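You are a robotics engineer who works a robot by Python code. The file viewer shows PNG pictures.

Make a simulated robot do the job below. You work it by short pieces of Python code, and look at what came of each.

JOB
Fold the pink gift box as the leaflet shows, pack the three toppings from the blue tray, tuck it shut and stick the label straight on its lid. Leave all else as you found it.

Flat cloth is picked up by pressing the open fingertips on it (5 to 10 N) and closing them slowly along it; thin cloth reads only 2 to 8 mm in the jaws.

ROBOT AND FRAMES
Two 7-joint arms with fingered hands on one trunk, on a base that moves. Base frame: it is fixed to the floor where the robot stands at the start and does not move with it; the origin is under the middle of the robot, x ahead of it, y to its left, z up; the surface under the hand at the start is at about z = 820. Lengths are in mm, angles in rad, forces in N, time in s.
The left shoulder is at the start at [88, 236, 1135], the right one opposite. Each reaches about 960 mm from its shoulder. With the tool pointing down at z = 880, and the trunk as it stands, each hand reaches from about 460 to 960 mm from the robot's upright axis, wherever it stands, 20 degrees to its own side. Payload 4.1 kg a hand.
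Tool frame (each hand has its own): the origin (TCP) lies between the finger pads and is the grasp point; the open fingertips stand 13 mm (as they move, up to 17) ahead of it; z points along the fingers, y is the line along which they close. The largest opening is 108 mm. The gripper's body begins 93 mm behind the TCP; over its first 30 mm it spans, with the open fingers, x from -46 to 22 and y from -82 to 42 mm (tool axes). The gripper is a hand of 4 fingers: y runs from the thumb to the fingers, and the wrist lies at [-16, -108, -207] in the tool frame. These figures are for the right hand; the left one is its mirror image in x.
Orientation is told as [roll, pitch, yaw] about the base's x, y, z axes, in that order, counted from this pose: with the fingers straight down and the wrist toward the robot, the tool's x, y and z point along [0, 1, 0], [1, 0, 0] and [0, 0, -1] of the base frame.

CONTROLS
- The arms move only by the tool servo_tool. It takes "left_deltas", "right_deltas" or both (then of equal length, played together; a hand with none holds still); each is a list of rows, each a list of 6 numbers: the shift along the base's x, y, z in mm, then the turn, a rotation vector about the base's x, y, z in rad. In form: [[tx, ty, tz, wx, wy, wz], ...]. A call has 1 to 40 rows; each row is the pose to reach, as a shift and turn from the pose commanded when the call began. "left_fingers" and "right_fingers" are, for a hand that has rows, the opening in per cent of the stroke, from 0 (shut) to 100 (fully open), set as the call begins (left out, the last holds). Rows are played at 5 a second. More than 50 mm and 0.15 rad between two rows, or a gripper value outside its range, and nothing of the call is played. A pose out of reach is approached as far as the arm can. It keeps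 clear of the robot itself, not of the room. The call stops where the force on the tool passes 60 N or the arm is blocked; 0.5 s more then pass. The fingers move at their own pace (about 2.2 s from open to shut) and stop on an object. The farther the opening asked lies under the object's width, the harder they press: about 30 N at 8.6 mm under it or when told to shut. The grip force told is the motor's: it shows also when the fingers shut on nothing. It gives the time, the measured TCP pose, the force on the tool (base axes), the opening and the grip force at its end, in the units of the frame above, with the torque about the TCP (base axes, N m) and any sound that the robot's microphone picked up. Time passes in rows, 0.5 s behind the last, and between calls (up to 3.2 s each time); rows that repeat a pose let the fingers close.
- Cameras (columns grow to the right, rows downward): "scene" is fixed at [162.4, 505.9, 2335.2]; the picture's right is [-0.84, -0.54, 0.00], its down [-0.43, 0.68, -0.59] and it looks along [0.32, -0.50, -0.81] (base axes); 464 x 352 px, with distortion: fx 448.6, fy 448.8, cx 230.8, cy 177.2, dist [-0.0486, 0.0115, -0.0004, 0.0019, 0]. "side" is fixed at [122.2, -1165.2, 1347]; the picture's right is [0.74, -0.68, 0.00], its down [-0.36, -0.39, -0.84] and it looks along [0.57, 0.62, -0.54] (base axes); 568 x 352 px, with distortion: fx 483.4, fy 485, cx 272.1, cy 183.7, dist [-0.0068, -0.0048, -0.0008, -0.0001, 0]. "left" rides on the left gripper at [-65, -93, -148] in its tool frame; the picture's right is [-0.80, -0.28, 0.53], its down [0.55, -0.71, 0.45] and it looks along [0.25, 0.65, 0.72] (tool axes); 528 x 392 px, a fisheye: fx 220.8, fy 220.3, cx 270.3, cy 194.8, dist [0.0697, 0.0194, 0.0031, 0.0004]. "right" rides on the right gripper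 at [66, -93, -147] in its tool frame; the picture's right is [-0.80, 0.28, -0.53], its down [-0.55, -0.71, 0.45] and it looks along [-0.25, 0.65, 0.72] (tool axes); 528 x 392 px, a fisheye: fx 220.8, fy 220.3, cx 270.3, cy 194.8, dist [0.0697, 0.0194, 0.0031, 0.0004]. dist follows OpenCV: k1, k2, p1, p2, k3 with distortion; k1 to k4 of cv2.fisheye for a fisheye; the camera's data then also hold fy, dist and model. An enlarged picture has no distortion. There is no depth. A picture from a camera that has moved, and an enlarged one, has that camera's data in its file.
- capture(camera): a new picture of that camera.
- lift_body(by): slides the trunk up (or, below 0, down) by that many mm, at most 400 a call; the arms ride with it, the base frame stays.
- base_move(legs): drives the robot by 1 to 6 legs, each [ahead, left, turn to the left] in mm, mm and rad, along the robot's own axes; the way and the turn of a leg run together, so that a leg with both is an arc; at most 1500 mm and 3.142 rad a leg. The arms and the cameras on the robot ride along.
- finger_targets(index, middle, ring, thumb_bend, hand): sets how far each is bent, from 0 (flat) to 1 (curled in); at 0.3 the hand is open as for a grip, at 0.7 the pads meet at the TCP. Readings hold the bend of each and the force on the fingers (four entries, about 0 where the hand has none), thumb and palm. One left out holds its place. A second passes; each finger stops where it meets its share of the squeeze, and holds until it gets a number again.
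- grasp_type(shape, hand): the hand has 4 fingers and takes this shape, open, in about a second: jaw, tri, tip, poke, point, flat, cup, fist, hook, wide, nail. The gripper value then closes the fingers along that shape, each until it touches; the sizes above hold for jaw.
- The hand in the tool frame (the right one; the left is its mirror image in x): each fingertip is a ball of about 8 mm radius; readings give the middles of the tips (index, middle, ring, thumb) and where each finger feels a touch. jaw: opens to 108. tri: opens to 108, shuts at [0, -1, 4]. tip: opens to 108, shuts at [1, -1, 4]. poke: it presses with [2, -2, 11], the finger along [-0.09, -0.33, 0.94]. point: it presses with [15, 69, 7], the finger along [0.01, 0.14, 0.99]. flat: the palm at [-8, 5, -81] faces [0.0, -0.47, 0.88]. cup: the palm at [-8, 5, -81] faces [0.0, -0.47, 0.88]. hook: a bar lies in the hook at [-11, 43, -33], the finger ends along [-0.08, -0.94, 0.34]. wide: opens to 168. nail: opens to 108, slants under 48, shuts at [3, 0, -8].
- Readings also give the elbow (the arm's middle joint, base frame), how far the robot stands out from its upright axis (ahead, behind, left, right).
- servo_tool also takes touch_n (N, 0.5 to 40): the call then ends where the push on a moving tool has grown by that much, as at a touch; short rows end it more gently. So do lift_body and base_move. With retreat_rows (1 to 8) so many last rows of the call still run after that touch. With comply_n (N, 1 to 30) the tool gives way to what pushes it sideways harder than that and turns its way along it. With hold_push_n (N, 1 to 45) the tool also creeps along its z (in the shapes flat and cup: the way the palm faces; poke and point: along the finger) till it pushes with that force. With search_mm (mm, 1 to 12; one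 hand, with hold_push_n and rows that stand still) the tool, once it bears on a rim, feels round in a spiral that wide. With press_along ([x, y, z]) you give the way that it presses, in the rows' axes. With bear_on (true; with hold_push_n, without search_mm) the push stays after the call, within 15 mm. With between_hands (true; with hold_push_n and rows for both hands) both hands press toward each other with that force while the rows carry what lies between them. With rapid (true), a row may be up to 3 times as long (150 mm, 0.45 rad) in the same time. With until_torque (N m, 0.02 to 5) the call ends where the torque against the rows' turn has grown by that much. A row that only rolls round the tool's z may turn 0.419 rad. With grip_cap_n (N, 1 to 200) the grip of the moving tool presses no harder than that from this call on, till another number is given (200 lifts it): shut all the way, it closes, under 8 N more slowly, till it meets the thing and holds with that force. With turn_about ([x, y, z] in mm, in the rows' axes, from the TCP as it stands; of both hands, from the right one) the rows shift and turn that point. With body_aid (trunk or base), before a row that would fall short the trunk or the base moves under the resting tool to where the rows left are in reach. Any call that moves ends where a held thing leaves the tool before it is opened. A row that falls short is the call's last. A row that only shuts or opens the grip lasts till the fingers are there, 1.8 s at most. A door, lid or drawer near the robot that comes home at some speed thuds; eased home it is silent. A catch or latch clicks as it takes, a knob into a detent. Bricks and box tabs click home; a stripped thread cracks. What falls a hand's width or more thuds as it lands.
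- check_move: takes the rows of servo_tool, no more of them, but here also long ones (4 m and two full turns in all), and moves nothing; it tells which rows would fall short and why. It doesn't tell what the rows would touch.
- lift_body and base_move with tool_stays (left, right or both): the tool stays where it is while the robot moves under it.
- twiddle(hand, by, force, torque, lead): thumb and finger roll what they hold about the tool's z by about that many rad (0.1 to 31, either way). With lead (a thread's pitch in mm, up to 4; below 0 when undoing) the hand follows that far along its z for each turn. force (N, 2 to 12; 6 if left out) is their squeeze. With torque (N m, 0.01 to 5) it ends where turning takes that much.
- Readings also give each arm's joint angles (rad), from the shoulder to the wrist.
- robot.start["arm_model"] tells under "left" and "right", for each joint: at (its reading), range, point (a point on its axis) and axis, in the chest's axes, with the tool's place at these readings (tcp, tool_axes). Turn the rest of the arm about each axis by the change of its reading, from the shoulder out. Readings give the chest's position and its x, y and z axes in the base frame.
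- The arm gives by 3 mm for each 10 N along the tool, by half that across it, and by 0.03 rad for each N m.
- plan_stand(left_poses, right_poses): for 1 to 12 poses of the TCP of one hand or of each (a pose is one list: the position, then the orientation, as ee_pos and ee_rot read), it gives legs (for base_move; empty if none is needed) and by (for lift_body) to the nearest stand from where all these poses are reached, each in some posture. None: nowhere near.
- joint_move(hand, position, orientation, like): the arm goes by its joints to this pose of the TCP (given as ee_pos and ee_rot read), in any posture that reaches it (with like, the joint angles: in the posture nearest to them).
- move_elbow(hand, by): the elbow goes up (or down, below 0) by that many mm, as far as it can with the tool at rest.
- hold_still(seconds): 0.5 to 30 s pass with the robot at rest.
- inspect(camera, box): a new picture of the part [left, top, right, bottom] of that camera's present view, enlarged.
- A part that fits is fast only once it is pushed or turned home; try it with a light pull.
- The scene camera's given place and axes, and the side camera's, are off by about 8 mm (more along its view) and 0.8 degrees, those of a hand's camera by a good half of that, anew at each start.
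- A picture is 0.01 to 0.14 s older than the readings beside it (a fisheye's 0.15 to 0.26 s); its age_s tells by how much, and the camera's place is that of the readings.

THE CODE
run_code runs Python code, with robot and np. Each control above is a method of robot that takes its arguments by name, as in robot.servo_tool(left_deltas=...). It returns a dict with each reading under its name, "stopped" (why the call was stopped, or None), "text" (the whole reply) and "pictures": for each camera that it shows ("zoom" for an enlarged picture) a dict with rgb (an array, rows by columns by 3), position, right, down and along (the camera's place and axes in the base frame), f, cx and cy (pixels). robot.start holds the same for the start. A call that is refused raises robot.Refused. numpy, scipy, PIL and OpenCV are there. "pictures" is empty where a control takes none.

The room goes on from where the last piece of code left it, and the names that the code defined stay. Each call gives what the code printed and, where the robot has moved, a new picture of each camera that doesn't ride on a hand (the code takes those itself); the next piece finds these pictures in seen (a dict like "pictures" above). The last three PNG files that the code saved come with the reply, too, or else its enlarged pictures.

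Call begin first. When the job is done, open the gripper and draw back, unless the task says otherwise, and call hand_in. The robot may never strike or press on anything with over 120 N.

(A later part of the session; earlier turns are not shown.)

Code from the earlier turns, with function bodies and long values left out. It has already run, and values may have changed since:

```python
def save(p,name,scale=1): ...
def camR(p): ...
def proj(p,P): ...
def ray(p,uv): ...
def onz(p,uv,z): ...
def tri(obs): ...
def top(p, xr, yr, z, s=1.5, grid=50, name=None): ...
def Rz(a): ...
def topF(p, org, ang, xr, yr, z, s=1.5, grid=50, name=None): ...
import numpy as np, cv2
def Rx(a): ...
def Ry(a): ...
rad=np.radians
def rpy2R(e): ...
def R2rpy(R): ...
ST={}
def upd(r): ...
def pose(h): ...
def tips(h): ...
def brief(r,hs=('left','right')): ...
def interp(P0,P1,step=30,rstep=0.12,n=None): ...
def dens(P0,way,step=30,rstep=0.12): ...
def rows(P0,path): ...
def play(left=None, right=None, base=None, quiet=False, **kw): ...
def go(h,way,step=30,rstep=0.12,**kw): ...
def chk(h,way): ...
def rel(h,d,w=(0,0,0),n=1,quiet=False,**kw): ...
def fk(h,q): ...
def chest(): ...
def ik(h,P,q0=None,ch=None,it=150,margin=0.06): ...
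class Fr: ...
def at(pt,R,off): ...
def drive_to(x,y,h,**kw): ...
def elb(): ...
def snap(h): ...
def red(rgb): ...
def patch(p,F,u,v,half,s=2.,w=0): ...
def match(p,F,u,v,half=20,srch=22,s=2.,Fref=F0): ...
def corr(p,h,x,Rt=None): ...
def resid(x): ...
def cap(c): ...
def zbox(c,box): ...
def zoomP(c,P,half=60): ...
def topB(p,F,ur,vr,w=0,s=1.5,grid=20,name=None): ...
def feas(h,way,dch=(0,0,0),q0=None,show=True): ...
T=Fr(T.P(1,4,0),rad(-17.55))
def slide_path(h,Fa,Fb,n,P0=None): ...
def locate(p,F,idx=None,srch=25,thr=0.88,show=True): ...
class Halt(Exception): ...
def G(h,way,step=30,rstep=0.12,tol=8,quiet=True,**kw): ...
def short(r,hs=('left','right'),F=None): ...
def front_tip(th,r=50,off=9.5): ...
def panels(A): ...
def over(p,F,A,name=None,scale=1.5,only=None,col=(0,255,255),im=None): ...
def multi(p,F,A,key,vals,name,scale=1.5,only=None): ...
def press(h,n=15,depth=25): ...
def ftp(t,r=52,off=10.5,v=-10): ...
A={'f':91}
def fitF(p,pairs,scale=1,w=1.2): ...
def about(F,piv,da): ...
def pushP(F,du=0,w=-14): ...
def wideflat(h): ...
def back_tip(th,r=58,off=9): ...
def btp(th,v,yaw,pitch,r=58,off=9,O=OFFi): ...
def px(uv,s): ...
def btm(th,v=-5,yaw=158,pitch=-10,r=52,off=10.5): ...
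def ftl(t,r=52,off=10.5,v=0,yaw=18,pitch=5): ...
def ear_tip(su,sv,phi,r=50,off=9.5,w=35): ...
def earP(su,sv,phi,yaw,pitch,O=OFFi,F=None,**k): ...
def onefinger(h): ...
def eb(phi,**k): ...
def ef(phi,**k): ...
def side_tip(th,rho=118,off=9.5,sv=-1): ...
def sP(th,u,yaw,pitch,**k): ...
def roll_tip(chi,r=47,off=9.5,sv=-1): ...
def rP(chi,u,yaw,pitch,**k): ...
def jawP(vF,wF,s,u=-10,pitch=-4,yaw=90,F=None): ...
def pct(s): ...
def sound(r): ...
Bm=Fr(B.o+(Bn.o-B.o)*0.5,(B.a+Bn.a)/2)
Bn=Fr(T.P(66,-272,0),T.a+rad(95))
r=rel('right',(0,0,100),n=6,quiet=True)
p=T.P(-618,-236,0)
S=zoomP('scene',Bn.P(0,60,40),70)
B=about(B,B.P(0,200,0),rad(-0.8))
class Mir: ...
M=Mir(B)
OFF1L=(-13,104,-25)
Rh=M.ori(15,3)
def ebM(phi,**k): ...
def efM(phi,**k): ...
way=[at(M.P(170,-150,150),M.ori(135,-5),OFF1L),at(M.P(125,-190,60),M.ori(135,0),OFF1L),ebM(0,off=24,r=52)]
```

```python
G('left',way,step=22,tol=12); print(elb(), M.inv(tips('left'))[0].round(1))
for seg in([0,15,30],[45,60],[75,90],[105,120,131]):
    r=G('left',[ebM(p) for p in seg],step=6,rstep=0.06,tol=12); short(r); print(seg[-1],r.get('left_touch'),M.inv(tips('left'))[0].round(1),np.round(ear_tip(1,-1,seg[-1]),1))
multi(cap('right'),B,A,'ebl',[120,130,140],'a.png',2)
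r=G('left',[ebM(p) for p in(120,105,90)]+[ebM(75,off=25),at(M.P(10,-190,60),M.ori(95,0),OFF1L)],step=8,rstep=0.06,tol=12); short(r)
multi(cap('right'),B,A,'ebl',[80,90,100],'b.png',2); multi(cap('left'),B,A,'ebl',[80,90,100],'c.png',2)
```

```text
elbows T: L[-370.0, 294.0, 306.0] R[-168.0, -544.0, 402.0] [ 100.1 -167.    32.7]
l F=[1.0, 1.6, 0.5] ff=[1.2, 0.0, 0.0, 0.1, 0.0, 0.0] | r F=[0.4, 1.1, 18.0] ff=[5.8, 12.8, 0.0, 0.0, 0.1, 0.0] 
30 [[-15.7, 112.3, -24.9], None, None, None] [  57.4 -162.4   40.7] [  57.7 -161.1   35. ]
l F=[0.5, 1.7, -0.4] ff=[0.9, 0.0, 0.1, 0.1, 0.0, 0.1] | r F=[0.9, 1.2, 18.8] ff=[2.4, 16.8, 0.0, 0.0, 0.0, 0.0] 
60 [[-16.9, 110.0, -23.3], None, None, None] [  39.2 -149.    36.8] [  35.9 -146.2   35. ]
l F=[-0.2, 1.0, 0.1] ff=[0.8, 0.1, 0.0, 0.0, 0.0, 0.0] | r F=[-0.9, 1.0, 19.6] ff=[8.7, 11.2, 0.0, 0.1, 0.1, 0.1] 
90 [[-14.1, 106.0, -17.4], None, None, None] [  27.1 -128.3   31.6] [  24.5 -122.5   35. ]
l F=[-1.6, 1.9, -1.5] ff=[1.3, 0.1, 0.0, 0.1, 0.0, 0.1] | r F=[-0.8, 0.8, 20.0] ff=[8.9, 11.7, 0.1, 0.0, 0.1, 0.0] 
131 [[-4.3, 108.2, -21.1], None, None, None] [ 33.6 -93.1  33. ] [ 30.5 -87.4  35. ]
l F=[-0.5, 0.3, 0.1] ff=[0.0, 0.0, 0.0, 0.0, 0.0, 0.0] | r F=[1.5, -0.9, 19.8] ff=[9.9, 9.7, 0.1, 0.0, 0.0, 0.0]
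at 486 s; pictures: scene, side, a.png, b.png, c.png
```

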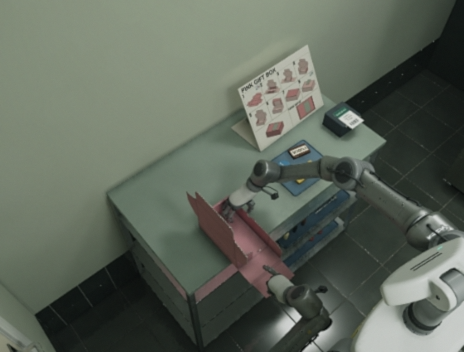

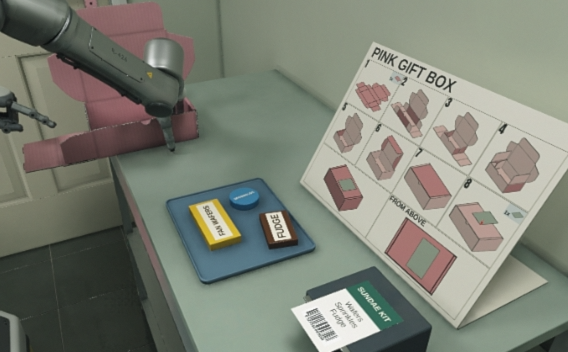

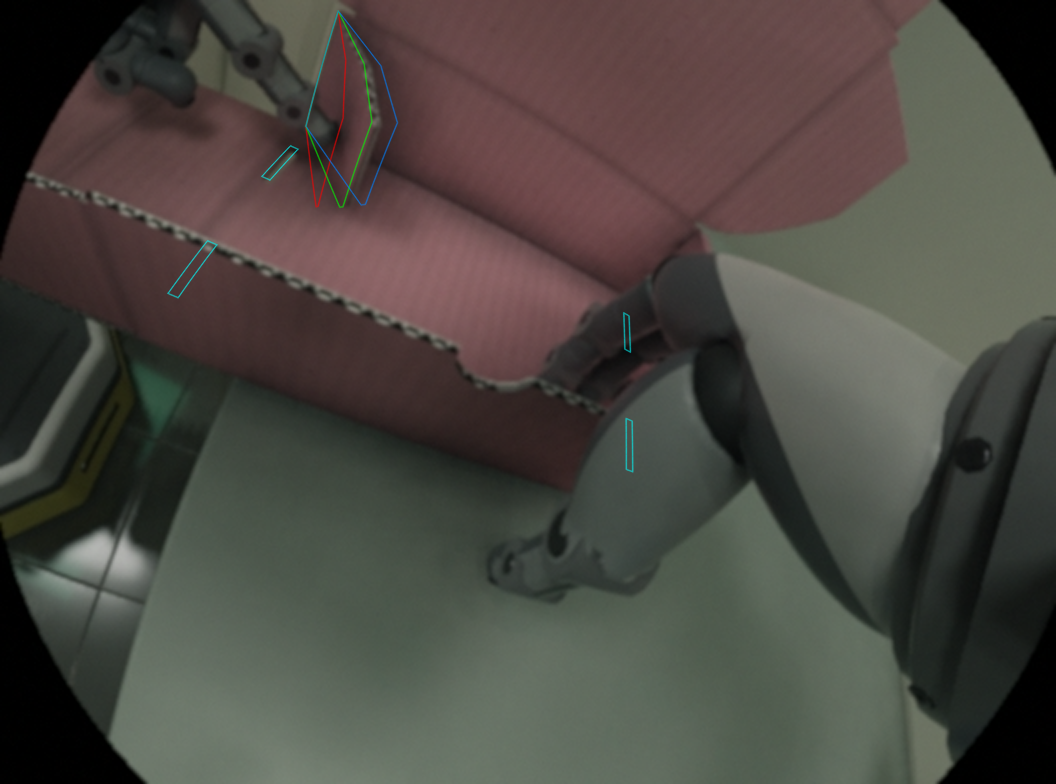

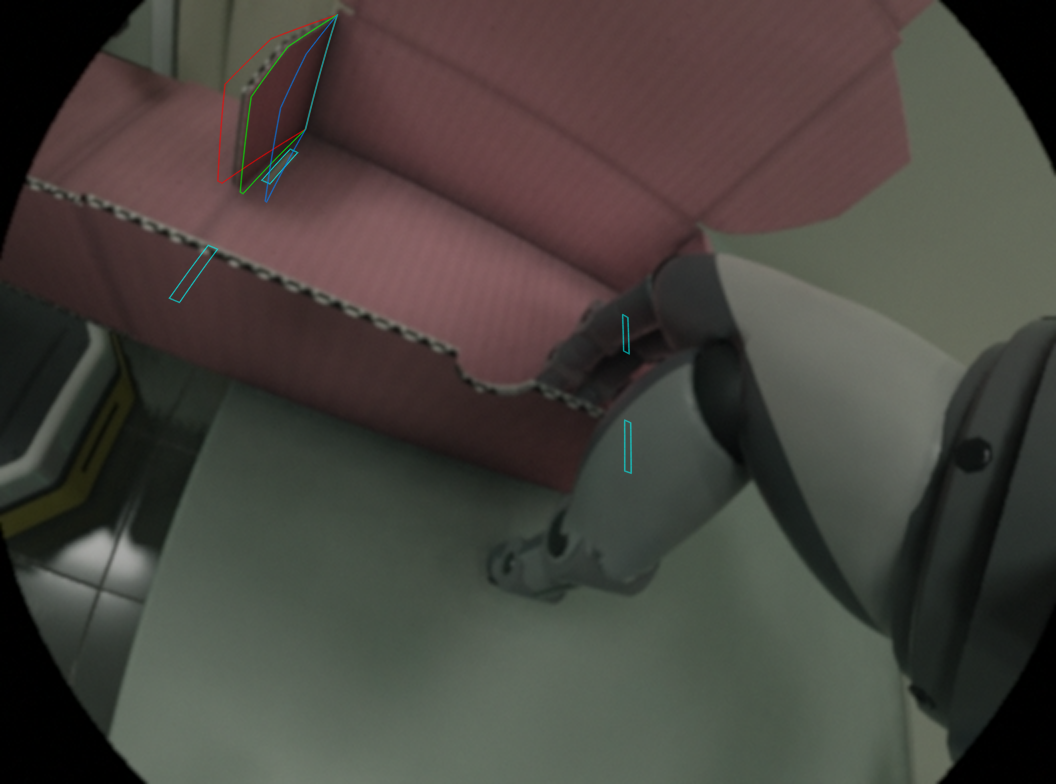

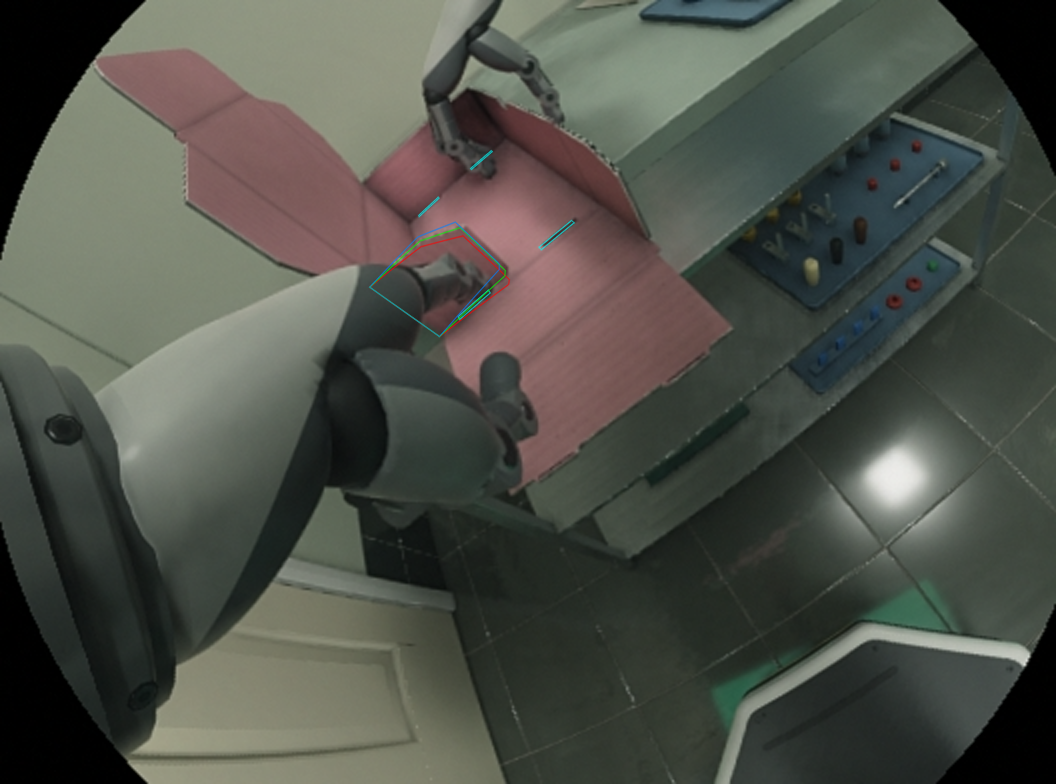

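```python
A['ebl']=88
way=[at(M.P(0,-214,50),M.ori(96,0),OFF1L),at(M.P(-100,-214,40),M.ori(96,0),OFF1L),efM(0,off=26)]
feas('left',way+[efM(60),efM(130)]); chk('left',way)
G('left',way,step=18,tol=12); print(M.inv(tips('left')).round(1))
for seg in([0,15,30],[45,60],[75,90],[105,118,129]):
    r=G('left',[efM(p) for p in seg],step=6,rstep=0.06,tol=12); short(r); print(seg[-1],r.get('left_touch'),M.inv(tips('left'))[0].round(1),np.round(ear_tip(-1,-1,seg[-1]),1))
multi(zoomP('scene',B.P(0,100,40),45),B,A,'efl',[120,130,140],'a.png',2)
r=G('left',[efM(116),efM(100),at(M.P(-20,-150,40),M.ori(104,0),OFF1L),at(M.P(10,-215,75),M.ori(104,0),OFF1L)],step=8,rstep=0.06,tol=12); short(r)
multi(cap('right'),B,A,'efl',[80,90,100],'b.png',2); S=zoomP('scene',B.P(0,100,40),60); multi(S,B,A,'efl',[80,90,100],'c.png',2)
```

```text
l [-241.0, -241.0, 25.0] err 0 elbow [-411.0, 108.0, 149.0] wrist [-347.0, -212.0, 232.0] q [0.34, 0.37, -1.38, 2.13, -0.24, -1.68, 1.34]
  l [-242.0, -341.0, 15.0] err 0 elbow [-396.0, 11.0, 140.0] wrist [-348.0, -312.0, 222.0] q [0.39, 0.12, -1.42, 1.89, -0.25, -1.7, 1.38]
  l [-196.0, -342.0, 11.0] err 0 elbow [-373.0, 9.0, 151.0] wrist [-302.0, -313.0, 218.0] q [0.45, 0.12, -1.35, 1.81, -0.18, -1.63, 1.36]
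  l [-169.0, -264.0, 11.0] err 0 elbow [-363.0, 100.0, 169.0] wrist [-270.0, -221.0, 218.0] q [0.46, 0.36, -1.3, 1.97, -0.08, -1.47, 1.23]
  l [-109.0, -254.0, 11.0] err 0 elbow [-331.0, 110.0, 192.0] wrist [-207.0, -204.0, 218.0] q [0.55, 0.4, -1.24, 1.87, 0.06, -1.33, 1.15]
left check: every row is in reach
left fingertips at the last pose, as now bent (base frame): [[404.0, -236.0, 855.0], [314.0, -169.0, 892.0], [318.0, -153.0, 899.0], [343.0, -206.0, 860.0]]
[[-101.7 -169.8   35.3]
 [ -66.2 -276.2   72.6]
 [ -49.6 -276.8   79.5]
 [ -92.6 -237.7   40.2]]
l F=[-0.8, 0.8, -0.2] ff=[1.2, 0.0, 0.1, 0.1, 0.0, 0.0] | r F=[1.0, -0.3, 20.0] ff=[10.0, 10.1, 0.1, 0.0, 0.0, 0.0] 
30 [[-8.7, 108.9, -25.4], None, None, None] [ -57.4 -163.6   35.3] [ -57.7 -161.1   35. ]
l F=[-0.3, 1.1, 0.2] ff=[0.8, 0.0, 0.1, 0.0, 0.0, 0.0] | r F=[1.6, -0.4, 19.0] ff=[10.9, 8.4, 0.1, 0.0, 0.0, 0.0] 
60 [[-4.3, 108.4, -20.6], None, None, None] [ -31.4 -149.8   28.9] [ -35.9 -146.2   35. ]
l F=[-0.1, 0.8, -0.3] ff=[0.8, 0.0, 0.0, 0.1, 0.0, 0.0] | r F=[1.2, 0.5, 18.5] ff=[10.3, 9.1, 0.0, 0.0, 0.0, 0.0] 
90 [[-9.3, 107.3, -19.4], None, None, None] [ -24.1 -127.1   34.2] [ -24.5 -122.5   35. ]
l F=[1.4, 1.1, -0.2] ff=[1.0, 0.0, 0.0, 0.1, 0.1, 0.0] | r F=[1.4, -0.5, 19.8] ff=[7.2, 12.6, 0.0, 0.1, 0.1, 0.0] 
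129 [[-21.8, 107.1, -19.1], None, None, None] [-30.4 -96.3  30.9] [-29.7 -88.9  35. ]
l F=[-0.9, -0.3, 0.6] ff=[0.1, 0.0, 0.0, 0.1, 0.0, 0.0] | r F=[1.1, 0.3, 20.7] ff=[10.0, 10.2, 0.0, 0.1, 0.0, 0.0]
at 501 s; pictures: scene, side, a.png, b.png, c.png
```

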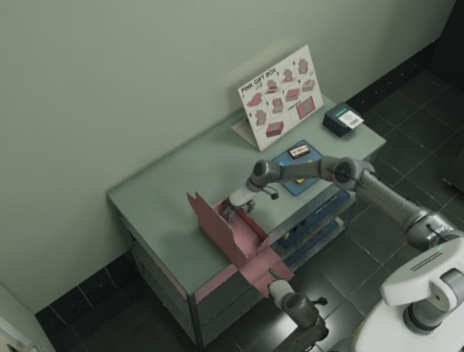

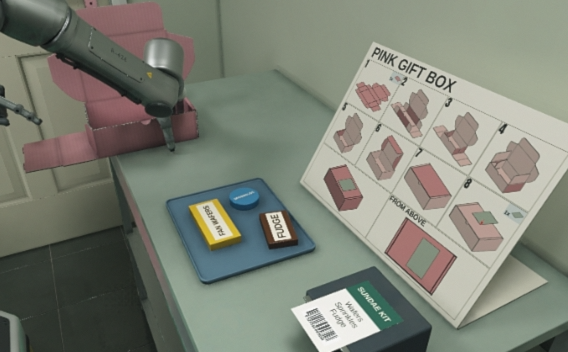

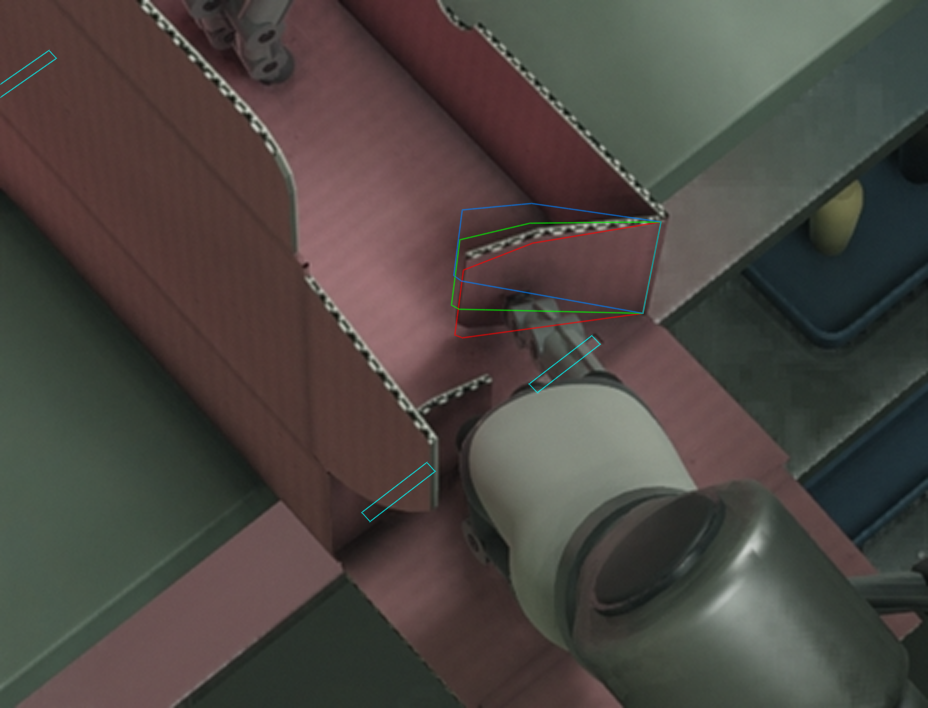

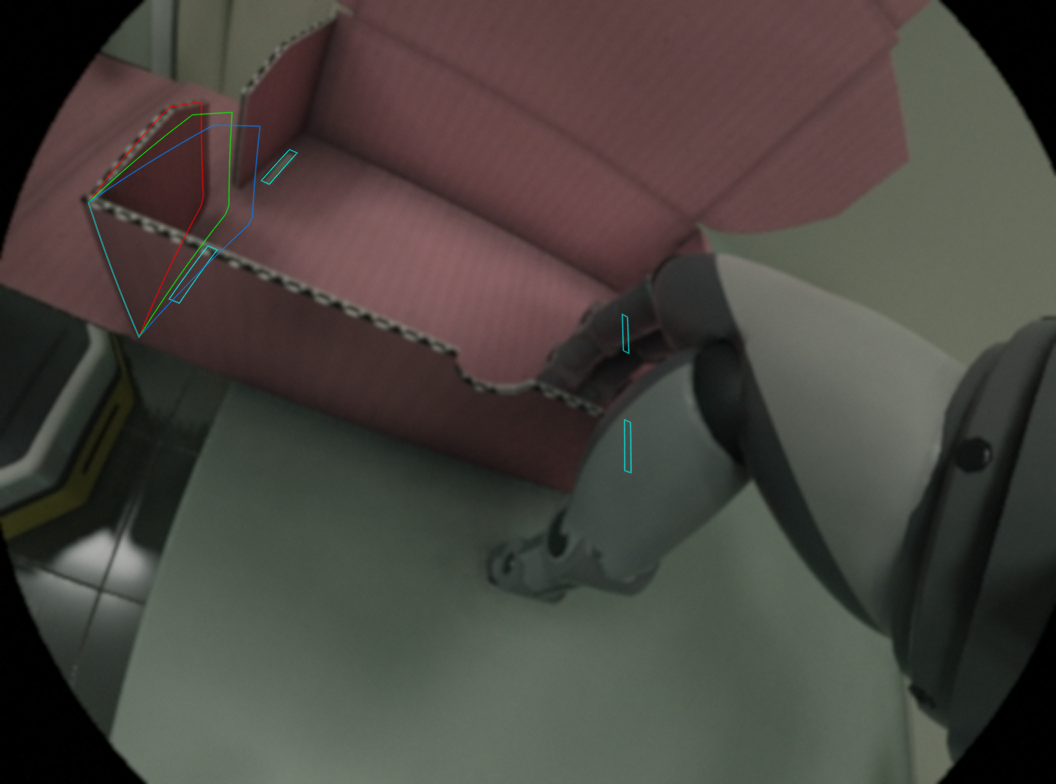

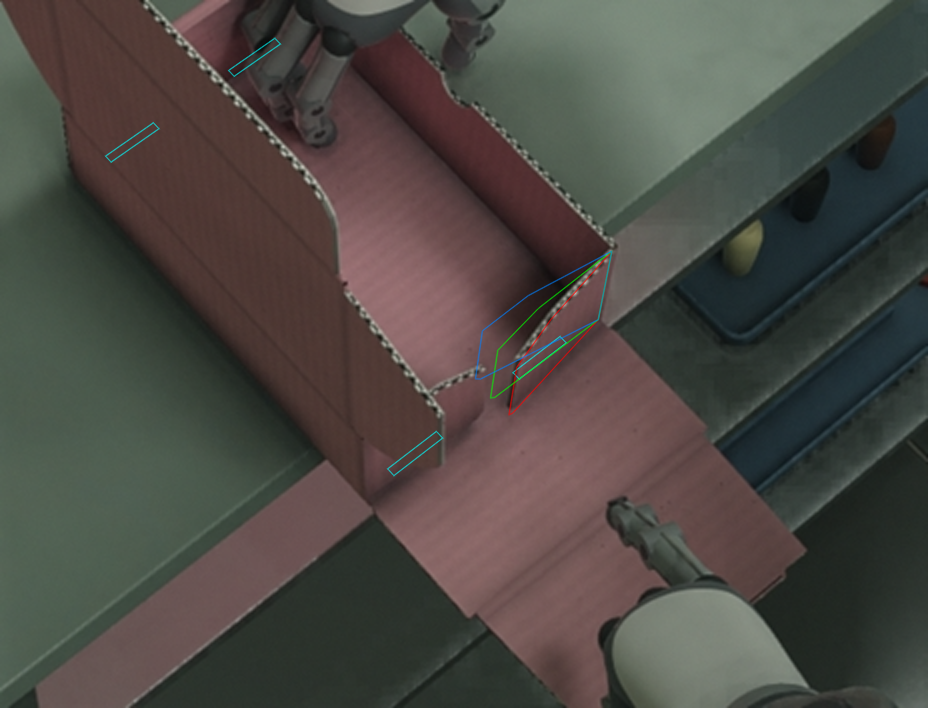

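```python
r=G('left',[at(M.P(-20,-160,40),M.ori(102,0),OFF1L),efM(80),efM(100),efM(118),efM(130),efM(138,r=50)],step=8,rstep=0.06,tol=12); short(r); print(M.inv(tips('left'))[0].round(1))
multi(zoomP('scene',B.P(0,100,40),45),B,A,'efl',[120,130,140],'a.png',2)
r=G('left',[efM(120),efM(100),at(M.P(-20,-150,40),M.ori(104,0),OFF1L),at(M.P(10,-215,75),M.ori(104,0),OFF1L)],step=8,rstep=0.06,tol=12); short(r)
A['efl']=90; over(cap('right'),B,A,'b.png',2); S=zoomP('scene',B.P(0,100,40),60); over(S,B,A,'c.png',2)
```

```text
l F=[0.6, 0.9, -1.3] ff=[1.1, 0.0, 0.0, 0.1, 0.0, 0.1] | r F=[0.0, 1.2, 19.7] ff=[5.8, 14.1, 0.0, 0.0, 0.0, 0.0] 
[-31.6 -86.4  30.8]
l F=[-0.4, -0.7, -0.6] ff=[0.0, 0.0, 0.0, 0.1, 0.0, 0.0] | r F=[1.1, -0.1, 19.9] ff=[10.9, 9.1, 0.0, 0.0, 0.0, 0.1]
at 510 s; pictures: scene, side, a.png, b.png, c.png
```

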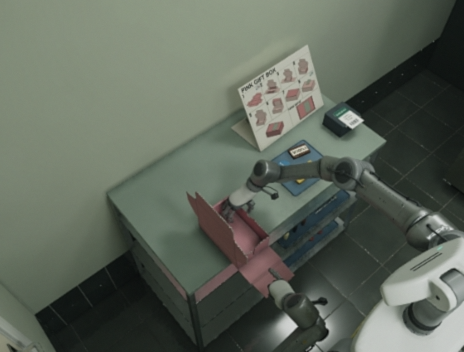

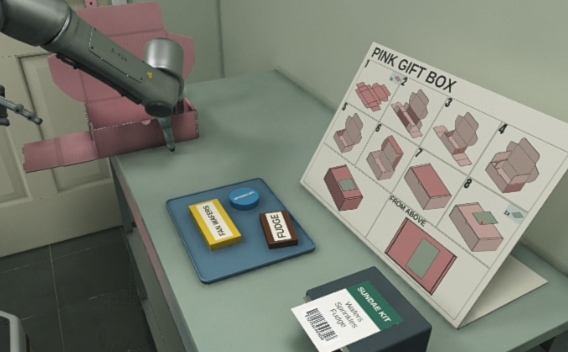

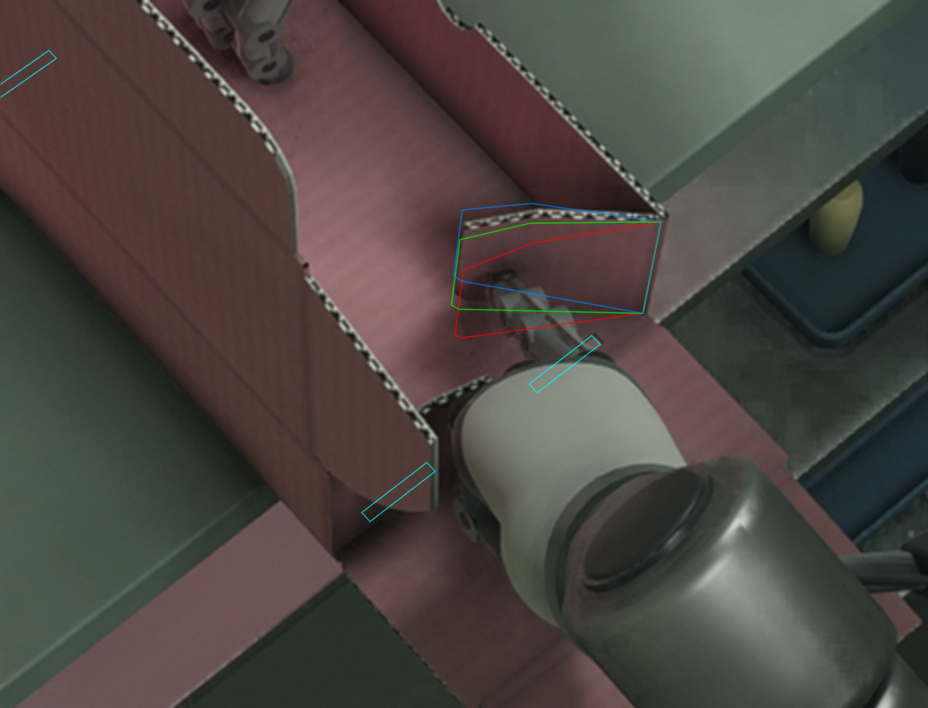

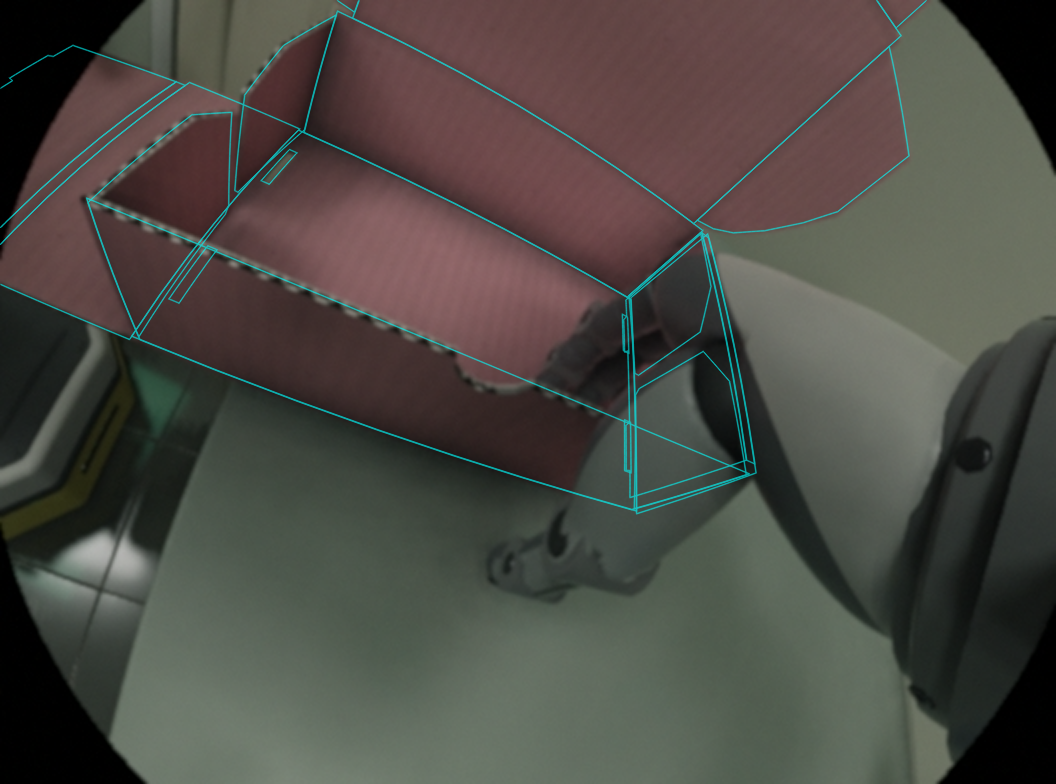

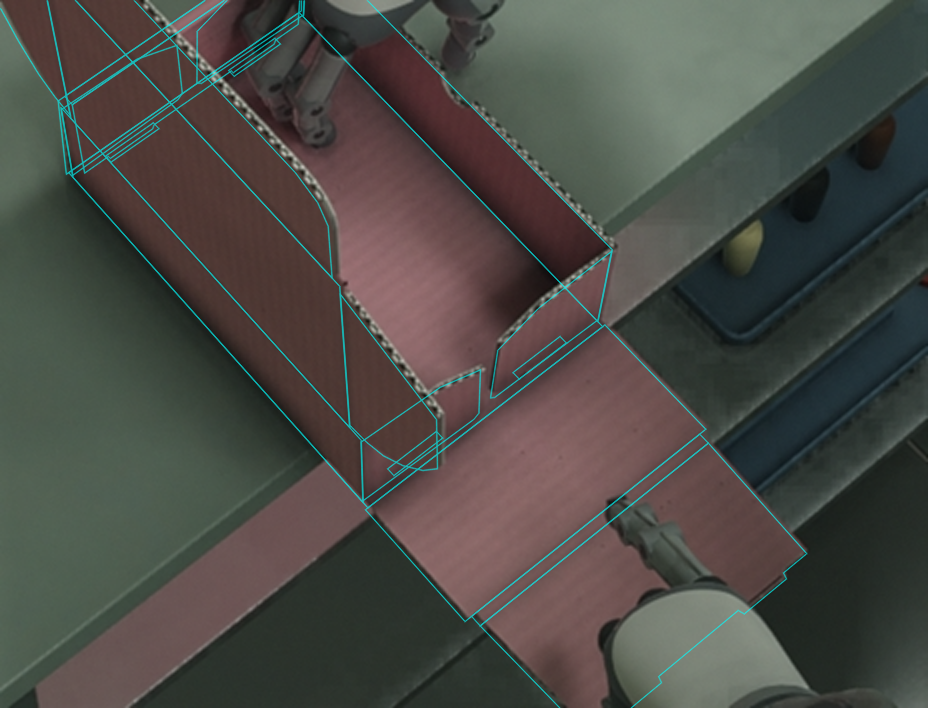

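```python
def sPM(th,u,yaw,pitch,**k): v,w=side_tip(th,**k); return at(M.P(u,v,w),M.ori(yaw,pitch),OFF1L)
def rPM(chi,u,yaw,pitch,**k): v,w=roll_tip(chi,**k); return at(M.P(u,v,w),M.ori(yaw,pitch),OFF1L)
w1=[at(M.P(115,-255,75),M.ori(122,-15),OFF1L),at(M.P(115,-250,40),M.ori(132,-25),OFF1L),at(M.P(115,-250,-40),M.ori(135,-28),OFF1L),at(M.P(20,-240,-40),M.ori(135,-28),OFF1L)]
feas('left',w1+[sPM(30,15,125,-25),sPM(72,2,102,-15),rPM(45,-15,92,-2),rPM(128,-15,92,26,r=42)]); chk('left',w1)
r=rel('right',(0,0,0),n=5,hold_push_n=22,bear_on=True,quiet=True); short(r)
G('left',w1,step=22,tol=12); print(M.inv(tips('left'))[0].round(1),elb())
for seg in([sPM(0,20,135,-28,rho=123),sPM(15,18,130,-27,rho=121)],[sPM(30,15,125,-25),sPM(45,10,116,-22)],[sPM(60,5,108,-18),sPM(72,2,102,-15)]):
    r=G('left',seg,step=8,rstep=0.06,tol=12); short(r); print(r.get('left_touch'),M.inv(tips('left'))[0].round(1))
A['sl']=72; over(zoomP('side',B.P(0,120,70),60),B,A,'a.png',1.6); over(cap('right'),B,A,'b.png',2)
```

```text
l [-251.0, -89.0, 24.0] err 0 elbow [-493.0, 315.0, 273.0] wrist [-375.0, 11.0, 196.0] q [0.15, 1.02, -1.32, 2.24, -0.54, -0.77, 1.31]
  l [-226.0, -84.0, -27.0] err 1 elbow [-556.0, 288.0, 234.0] wrist [-352.0, 54.0, 115.0] q [-0.07, 0.9, -0.96, 1.87, -0.98, -0.16, 1.52]
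  l [-220.0, -84.0, -111.0] err 0 elbow [-627.0, 174.0, 156.0] wrist [-343.0, 65.0, 21.0] q [-0.26, 0.5, -0.55, 1.52, -1.07, 0.33, 1.22]
  l [-212.0, -179.0, -111.0] err 0 elbow [-592.0, 145.0, 138.0] wrist [-334.0, -30.0, 21.0] q [-0.16, 0.43, -0.73, 1.51, -1.17, 0.13, 1.35]
  l [-209.0, -191.0, -15.0] err 0 elbow [-469.0, 235.0, 196.0] wrist [-350.0, -70.0, 127.0] q [0.2, 0.73, -1.32, 1.93, -0.79, -0.66, 1.43]
  l [-176.0, -231.0, 59.0] err 1 elbow [-414.0, 135.0, 158.0] wrist [-327.0, -180.0, 231.0] q [0.32, 0.44, -1.3, 2.11, -0.43, -1.42, 1.24]
  l [-116.0, -265.0, 84.0] err 0 elbow [-350.0, 49.0, 166.0] wrist [-231.0, -243.0, 287.0] q [0.49, 0.23, -1.1, 1.97, -0.1, -1.7, 1.19]
  l [-105.0, -265.0, 78.0] err 0 elbow [-308.0, 2.0, 191.0] wrist [-111.0, -248.0, 311.0] q [0.61, 0.12, -0.84, 1.75, 0.41, -1.9, 1.05]
left check: every row is in reach
left fingertips at the last pose, as now bent (base frame): [[374.0, -98.0, 779.0], [344.0, 15.0, 761.0], [356.0, 27.0, 765.0], [348.0, -41.0, 751.0]]
l F=[0.5, -0.0, 0.9] ff=[0.1, 0.1, 0.0, 0.0, 0.0, 0.0] | r F=[0.9, 0.5, 22.9] ff=[12.4, 10.2, 0.0, 0.0, 0.0, 0.1] 
[  18.8 -241.9  -39.8] elbows T: L[-590.0, 148.0, 138.0] R[-167.0, -547.0, 396.0]
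l F=[0.4, 0.1, -0.6] ff=[0.6, 0.1, 0.0, 0.0, 0.1, 0.0] | r F=[-0.3, 0.1, 23.1] ff=[9.5, 13.3, 0.0, 0.0, 0.0, 0.1] 
[[-10.7, 81.3, -57.6], None, None, None] [  21.5 -237.3   18.5]
l F=[0.3, 1.1, -0.9] ff=[1.0, 0.0, 0.0, 0.0, 0.0, 0.0] | r F=[-1.2, 0.5, 22.0] ff=[8.3, 14.2, 0.0, 0.0, 0.1, 0.0] 
[[-14.8, 111.2, -23.0], None, None, None] [   6.  -209.3   78. ]
l F=[0.9, -0.0, -0.2] ff=[0.8, 0.0, 0.1, 0.0, 0.0, 0.0] | r F=[-2.2, 0.9, 22.6] ff=[9.6, 12.9, 0.0, 0.0, 0.0, 0.0] 
[[-13.5, 111.4, -25.3], None, None, None] [   0.4 -164.8  108.2]
at 523 s; pictures: scene, side, a.png, b.png
```

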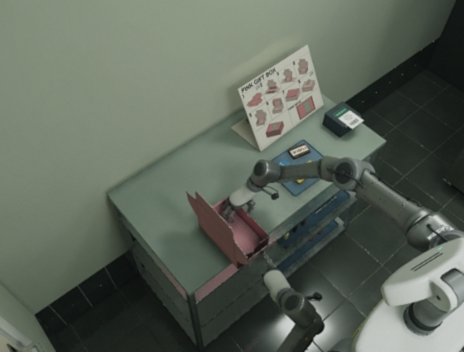

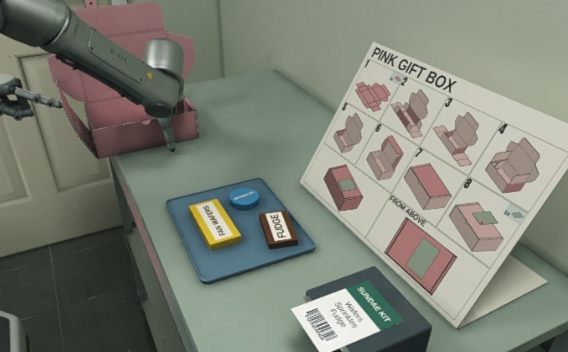

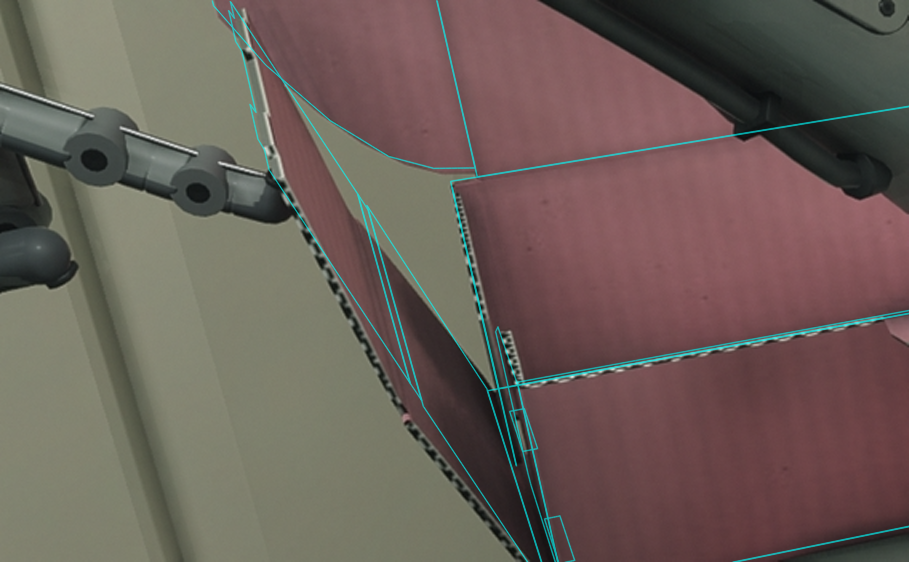

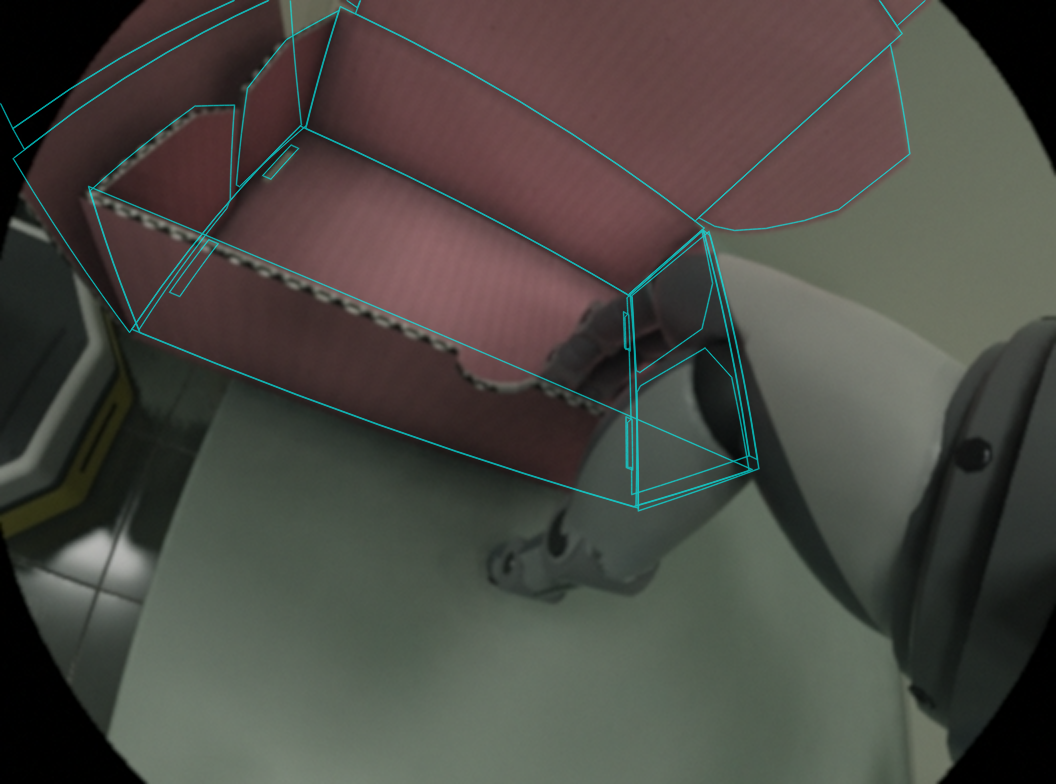

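```python
segs=[[sPM(82,-5,98,-12),rPM(0,-10,95,-10)],[rPM(15,-12,93,-8),rPM(30,-14,92,-5),rPM(45,-15,92,-2)],[rPM(60,-15,92,2),rPM(75,-15,92,6),rPM(90,-15,92,10)],[rPM(103,-15,92,16,r=44),rPM(116,-15,92,21,r=42),rPM(126,-15,92,24,r=42)]]
for seg in segs:
    r=G('left',seg,step=6,rstep=0.06,tol=12); short(r); print(r.get('left_touch'),M.inv(tips('left'))[0].round(1))
    if r['left_finger forces'][0]>7: raise Halt('force')
save(zoomP('side',B.P(0,100,60),60),'a.png',1.6)
r=G('left',[rPM(100,-15,92,20,r=42),at(M.P(-15,-90,120),M.ori(92,10),OFF1L),at(M.P(-15,-105,175),M.ori(92,0),OFF1L)],step=10,rstep=0.08,tol=12); short(r)
A.update(sl=64,tl=44,il=44); over(zoomP('side',B.P(0,100,60),60),B,A,'b.png',1.6)
```

```text
l F=[0.2, 0.8, 1.0] ff=[0.6, 0.0, 0.0, 0.0, 0.0, 0.0] | r F=[-1.6, 2.8, 22.2] ff=[6.1, 16.6, 0.0, 0.0, 0.0, 0.1] 
[[-4.9, 110.2, -24.0], None, None, None] [  -6.3 -126.7  118.9]
l F=[-1.3, 1.5, 1.6] ff=[2.5, 0.1, 0.0, 0.1, 0.0, 0.1] | r F=[0.4, 1.0, 22.5] ff=[8.0, 14.6, 0.0, 0.1, 0.0, 0.1] 
[[-7.0, 109.2, -20.6], None, None, None] [-11.4 -89.9 113.3]
l F=[0.7, -0.3, 2.3] ff=[2.0, 0.0, 0.0, 0.0, 0.0, 0.1] | r F=[1.5, -0.4, 21.3] ff=[3.8, 17.4, 0.0, 0.0, 0.0, 0.0] 
[[-12.0, 104.8, -20.0], None, None, None] [-13.  -67.8  82. ]
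l F=[1.1, -1.5, 1.7] ff=[3.3, 0.0, 0.0, 0.0, 0.1, 0.1] | r F=[2.7, -0.7, 21.2] ff=[9.8, 11.7, 0.0, 0.1, 0.0, 0.1] 
[[-15.7, 104.8, -21.6], None, None, None] [-16.1 -71.8  59.1]
l F=[-0.6, 0.6, 0.0] ff=[0.0, 0.1, 0.1, 0.1, 0.0, 0.1] | r F=[1.1, 1.3, 22.4] ff=[12.2, 10.7, 0.0, 0.1, 0.0, 0.1]
at 535 s; pictures: scene, side, a.png, b.png
```

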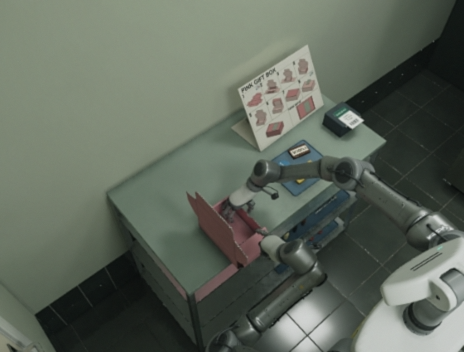

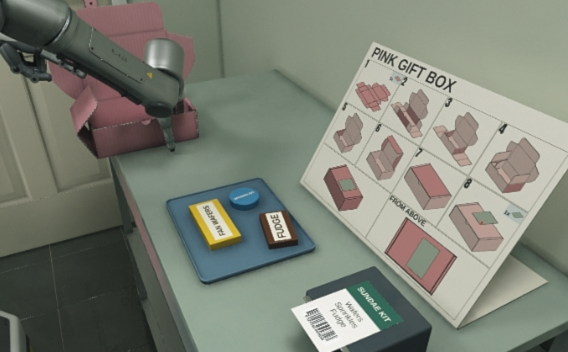

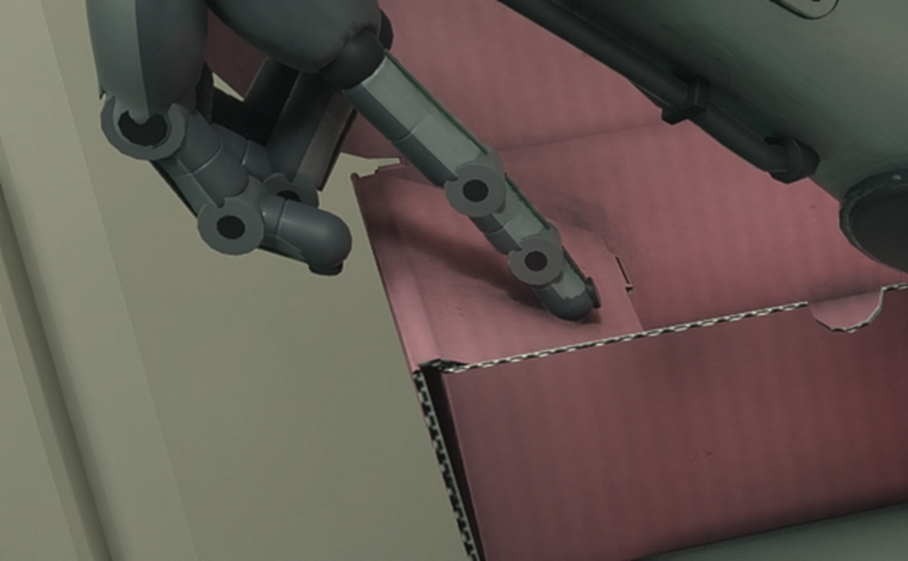

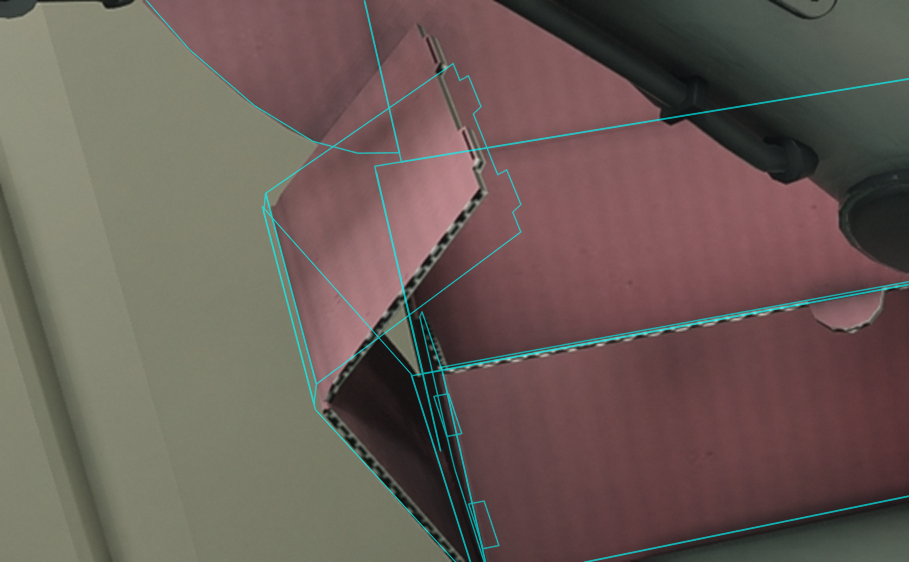

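```python
G('left',(M.P(-10,-195,175),M.ori(90,-5)),step=15,tol=12)
upd(robot.grasp_type(shape='jaw',hand='left'))
def jM(vF,wF,s): return jawP(vF,wF,s,F=M)
r=G('left',jM(-126,138,90),step=15,tol=12,left_fingers=pct(90),grip_cap_n=30); print(M.inv(tips('left')).round(1))
r=G('left',[jM(-116,116,90),jM(-98,110,90),jM(-80,99,90),jM(-67,84,90)],step=5,tol=12); short(r); print(M.inv(tips('left')).round(1),r.get('left_touch'))
for vF,wF,s in[(-66,70,68),(-68,60,58),(-73,50,53),(-78,40,48),(-80,30,45),(-81,20,43)]:
    r=go('left',jM(vF,wF,s),step=3.5,left_fingers=pct(s),quiet=True); short(r); print(M.inv(tips('left')).round(1)[[1,3]].tolist())
    if max(r['left_finger forces'])>14: raise Halt('force')
save(zoomP('side',B.P(0,100,60),60),'a.png',1.6); save(cap('right'),'b.png',2)
```

```text
[[ -19.1 -124.3  136. ]
 [  -0.5 -126.6  136.4]
 [  17.1 -124.7  140.6]
 [  -5.9 -211.4  131.5]]
l F=[0.1, -0.2, 0.7] ff=[0.1, 0.7, 0.0, 0.0, 0.0, 0.0] | r F=[-0.2, 1.0, 20.6] ff=[11.9, 10.1, 0.1, 0.1, 0.0, 0.0] 
[[ -19.1  -66.8   84.7]
 [  -0.4  -66.9   85.6]
 [  17.   -67.    89.3]
 [  -4.9 -157.    80.3]] [None, [12.9, 44.6, 12.8], None, None]
l F=[-0.3, 0.8, 1.9] ff=[0.0, 1.1, 0.0, 0.1, 0.0, 0.0] | r F=[1.0, 0.5, 21.8] ff=[4.2, 17.7, 0.0, 0.1, 0.0, 0.1] 
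[[0.1, -65.4, 69.1], [-5.6, -135.3, 65.2]]
l F=[-0.3, 3.2, 3.6] ff=[0.2, 1.4, 0.1, 0.1, 3.9, 0.0] | r F=[-0.2, 0.3, 23.2] ff=[12.9, 10.6, 0.1, 0.0, 0.1, 0.0] 
[[-1.9, -72.9, 62.9], [-9.2, -123.2, 61.2]]
l F=[-1.1, 0.8, 3.1] ff=[0.5, 0.1, 2.0, 0.0, 2.2, 0.0] | r F=[0.8, -0.4, 22.7] ff=[10.7, 11.5, 0.0, 0.0, 0.0, 0.0] 
[[1.7, -70.9, 48.6], [-6.4, -123.7, 46.0]]
l F=[0.3, 3.8, 5.9] ff=[1.5, 0.1, 0.8, 0.0, 5.4, 0.0] | r F=[0.1, -0.8, 22.2] ff=[9.2, 13.4, 0.1, 0.0, 0.0, 0.1] 
[[-0.7, -81.9, 41.3], [-9.5, -122.9, 39.4]]
l F=[-0.8, 1.2, 3.5] ff=[0.3, 0.0, 1.5, 0.0, 2.9, 0.1] | r F=[-0.4, -0.3, 23.4] ff=[11.7, 12.1, 0.0, 0.0, 0.1, 0.2] 
[[-2.0, -82.0, 26.6], [-9.8, -123.9, 25.7]]
l F=[-0.5, 3.4, 9.0] ff=[2.2, 1.2, 0.9, 0.0, 7.0, 0.0] | r F=[0.7, -2.4, 20.8] ff=[9.7, 11.4, 0.0, 0.1, 0.0, 0.1] 
[[-0.6, -82.4, 22.0], [-8.6, -123.6, 19.7]]
at 550 s; pictures: scene, side, a.png, b.png
```

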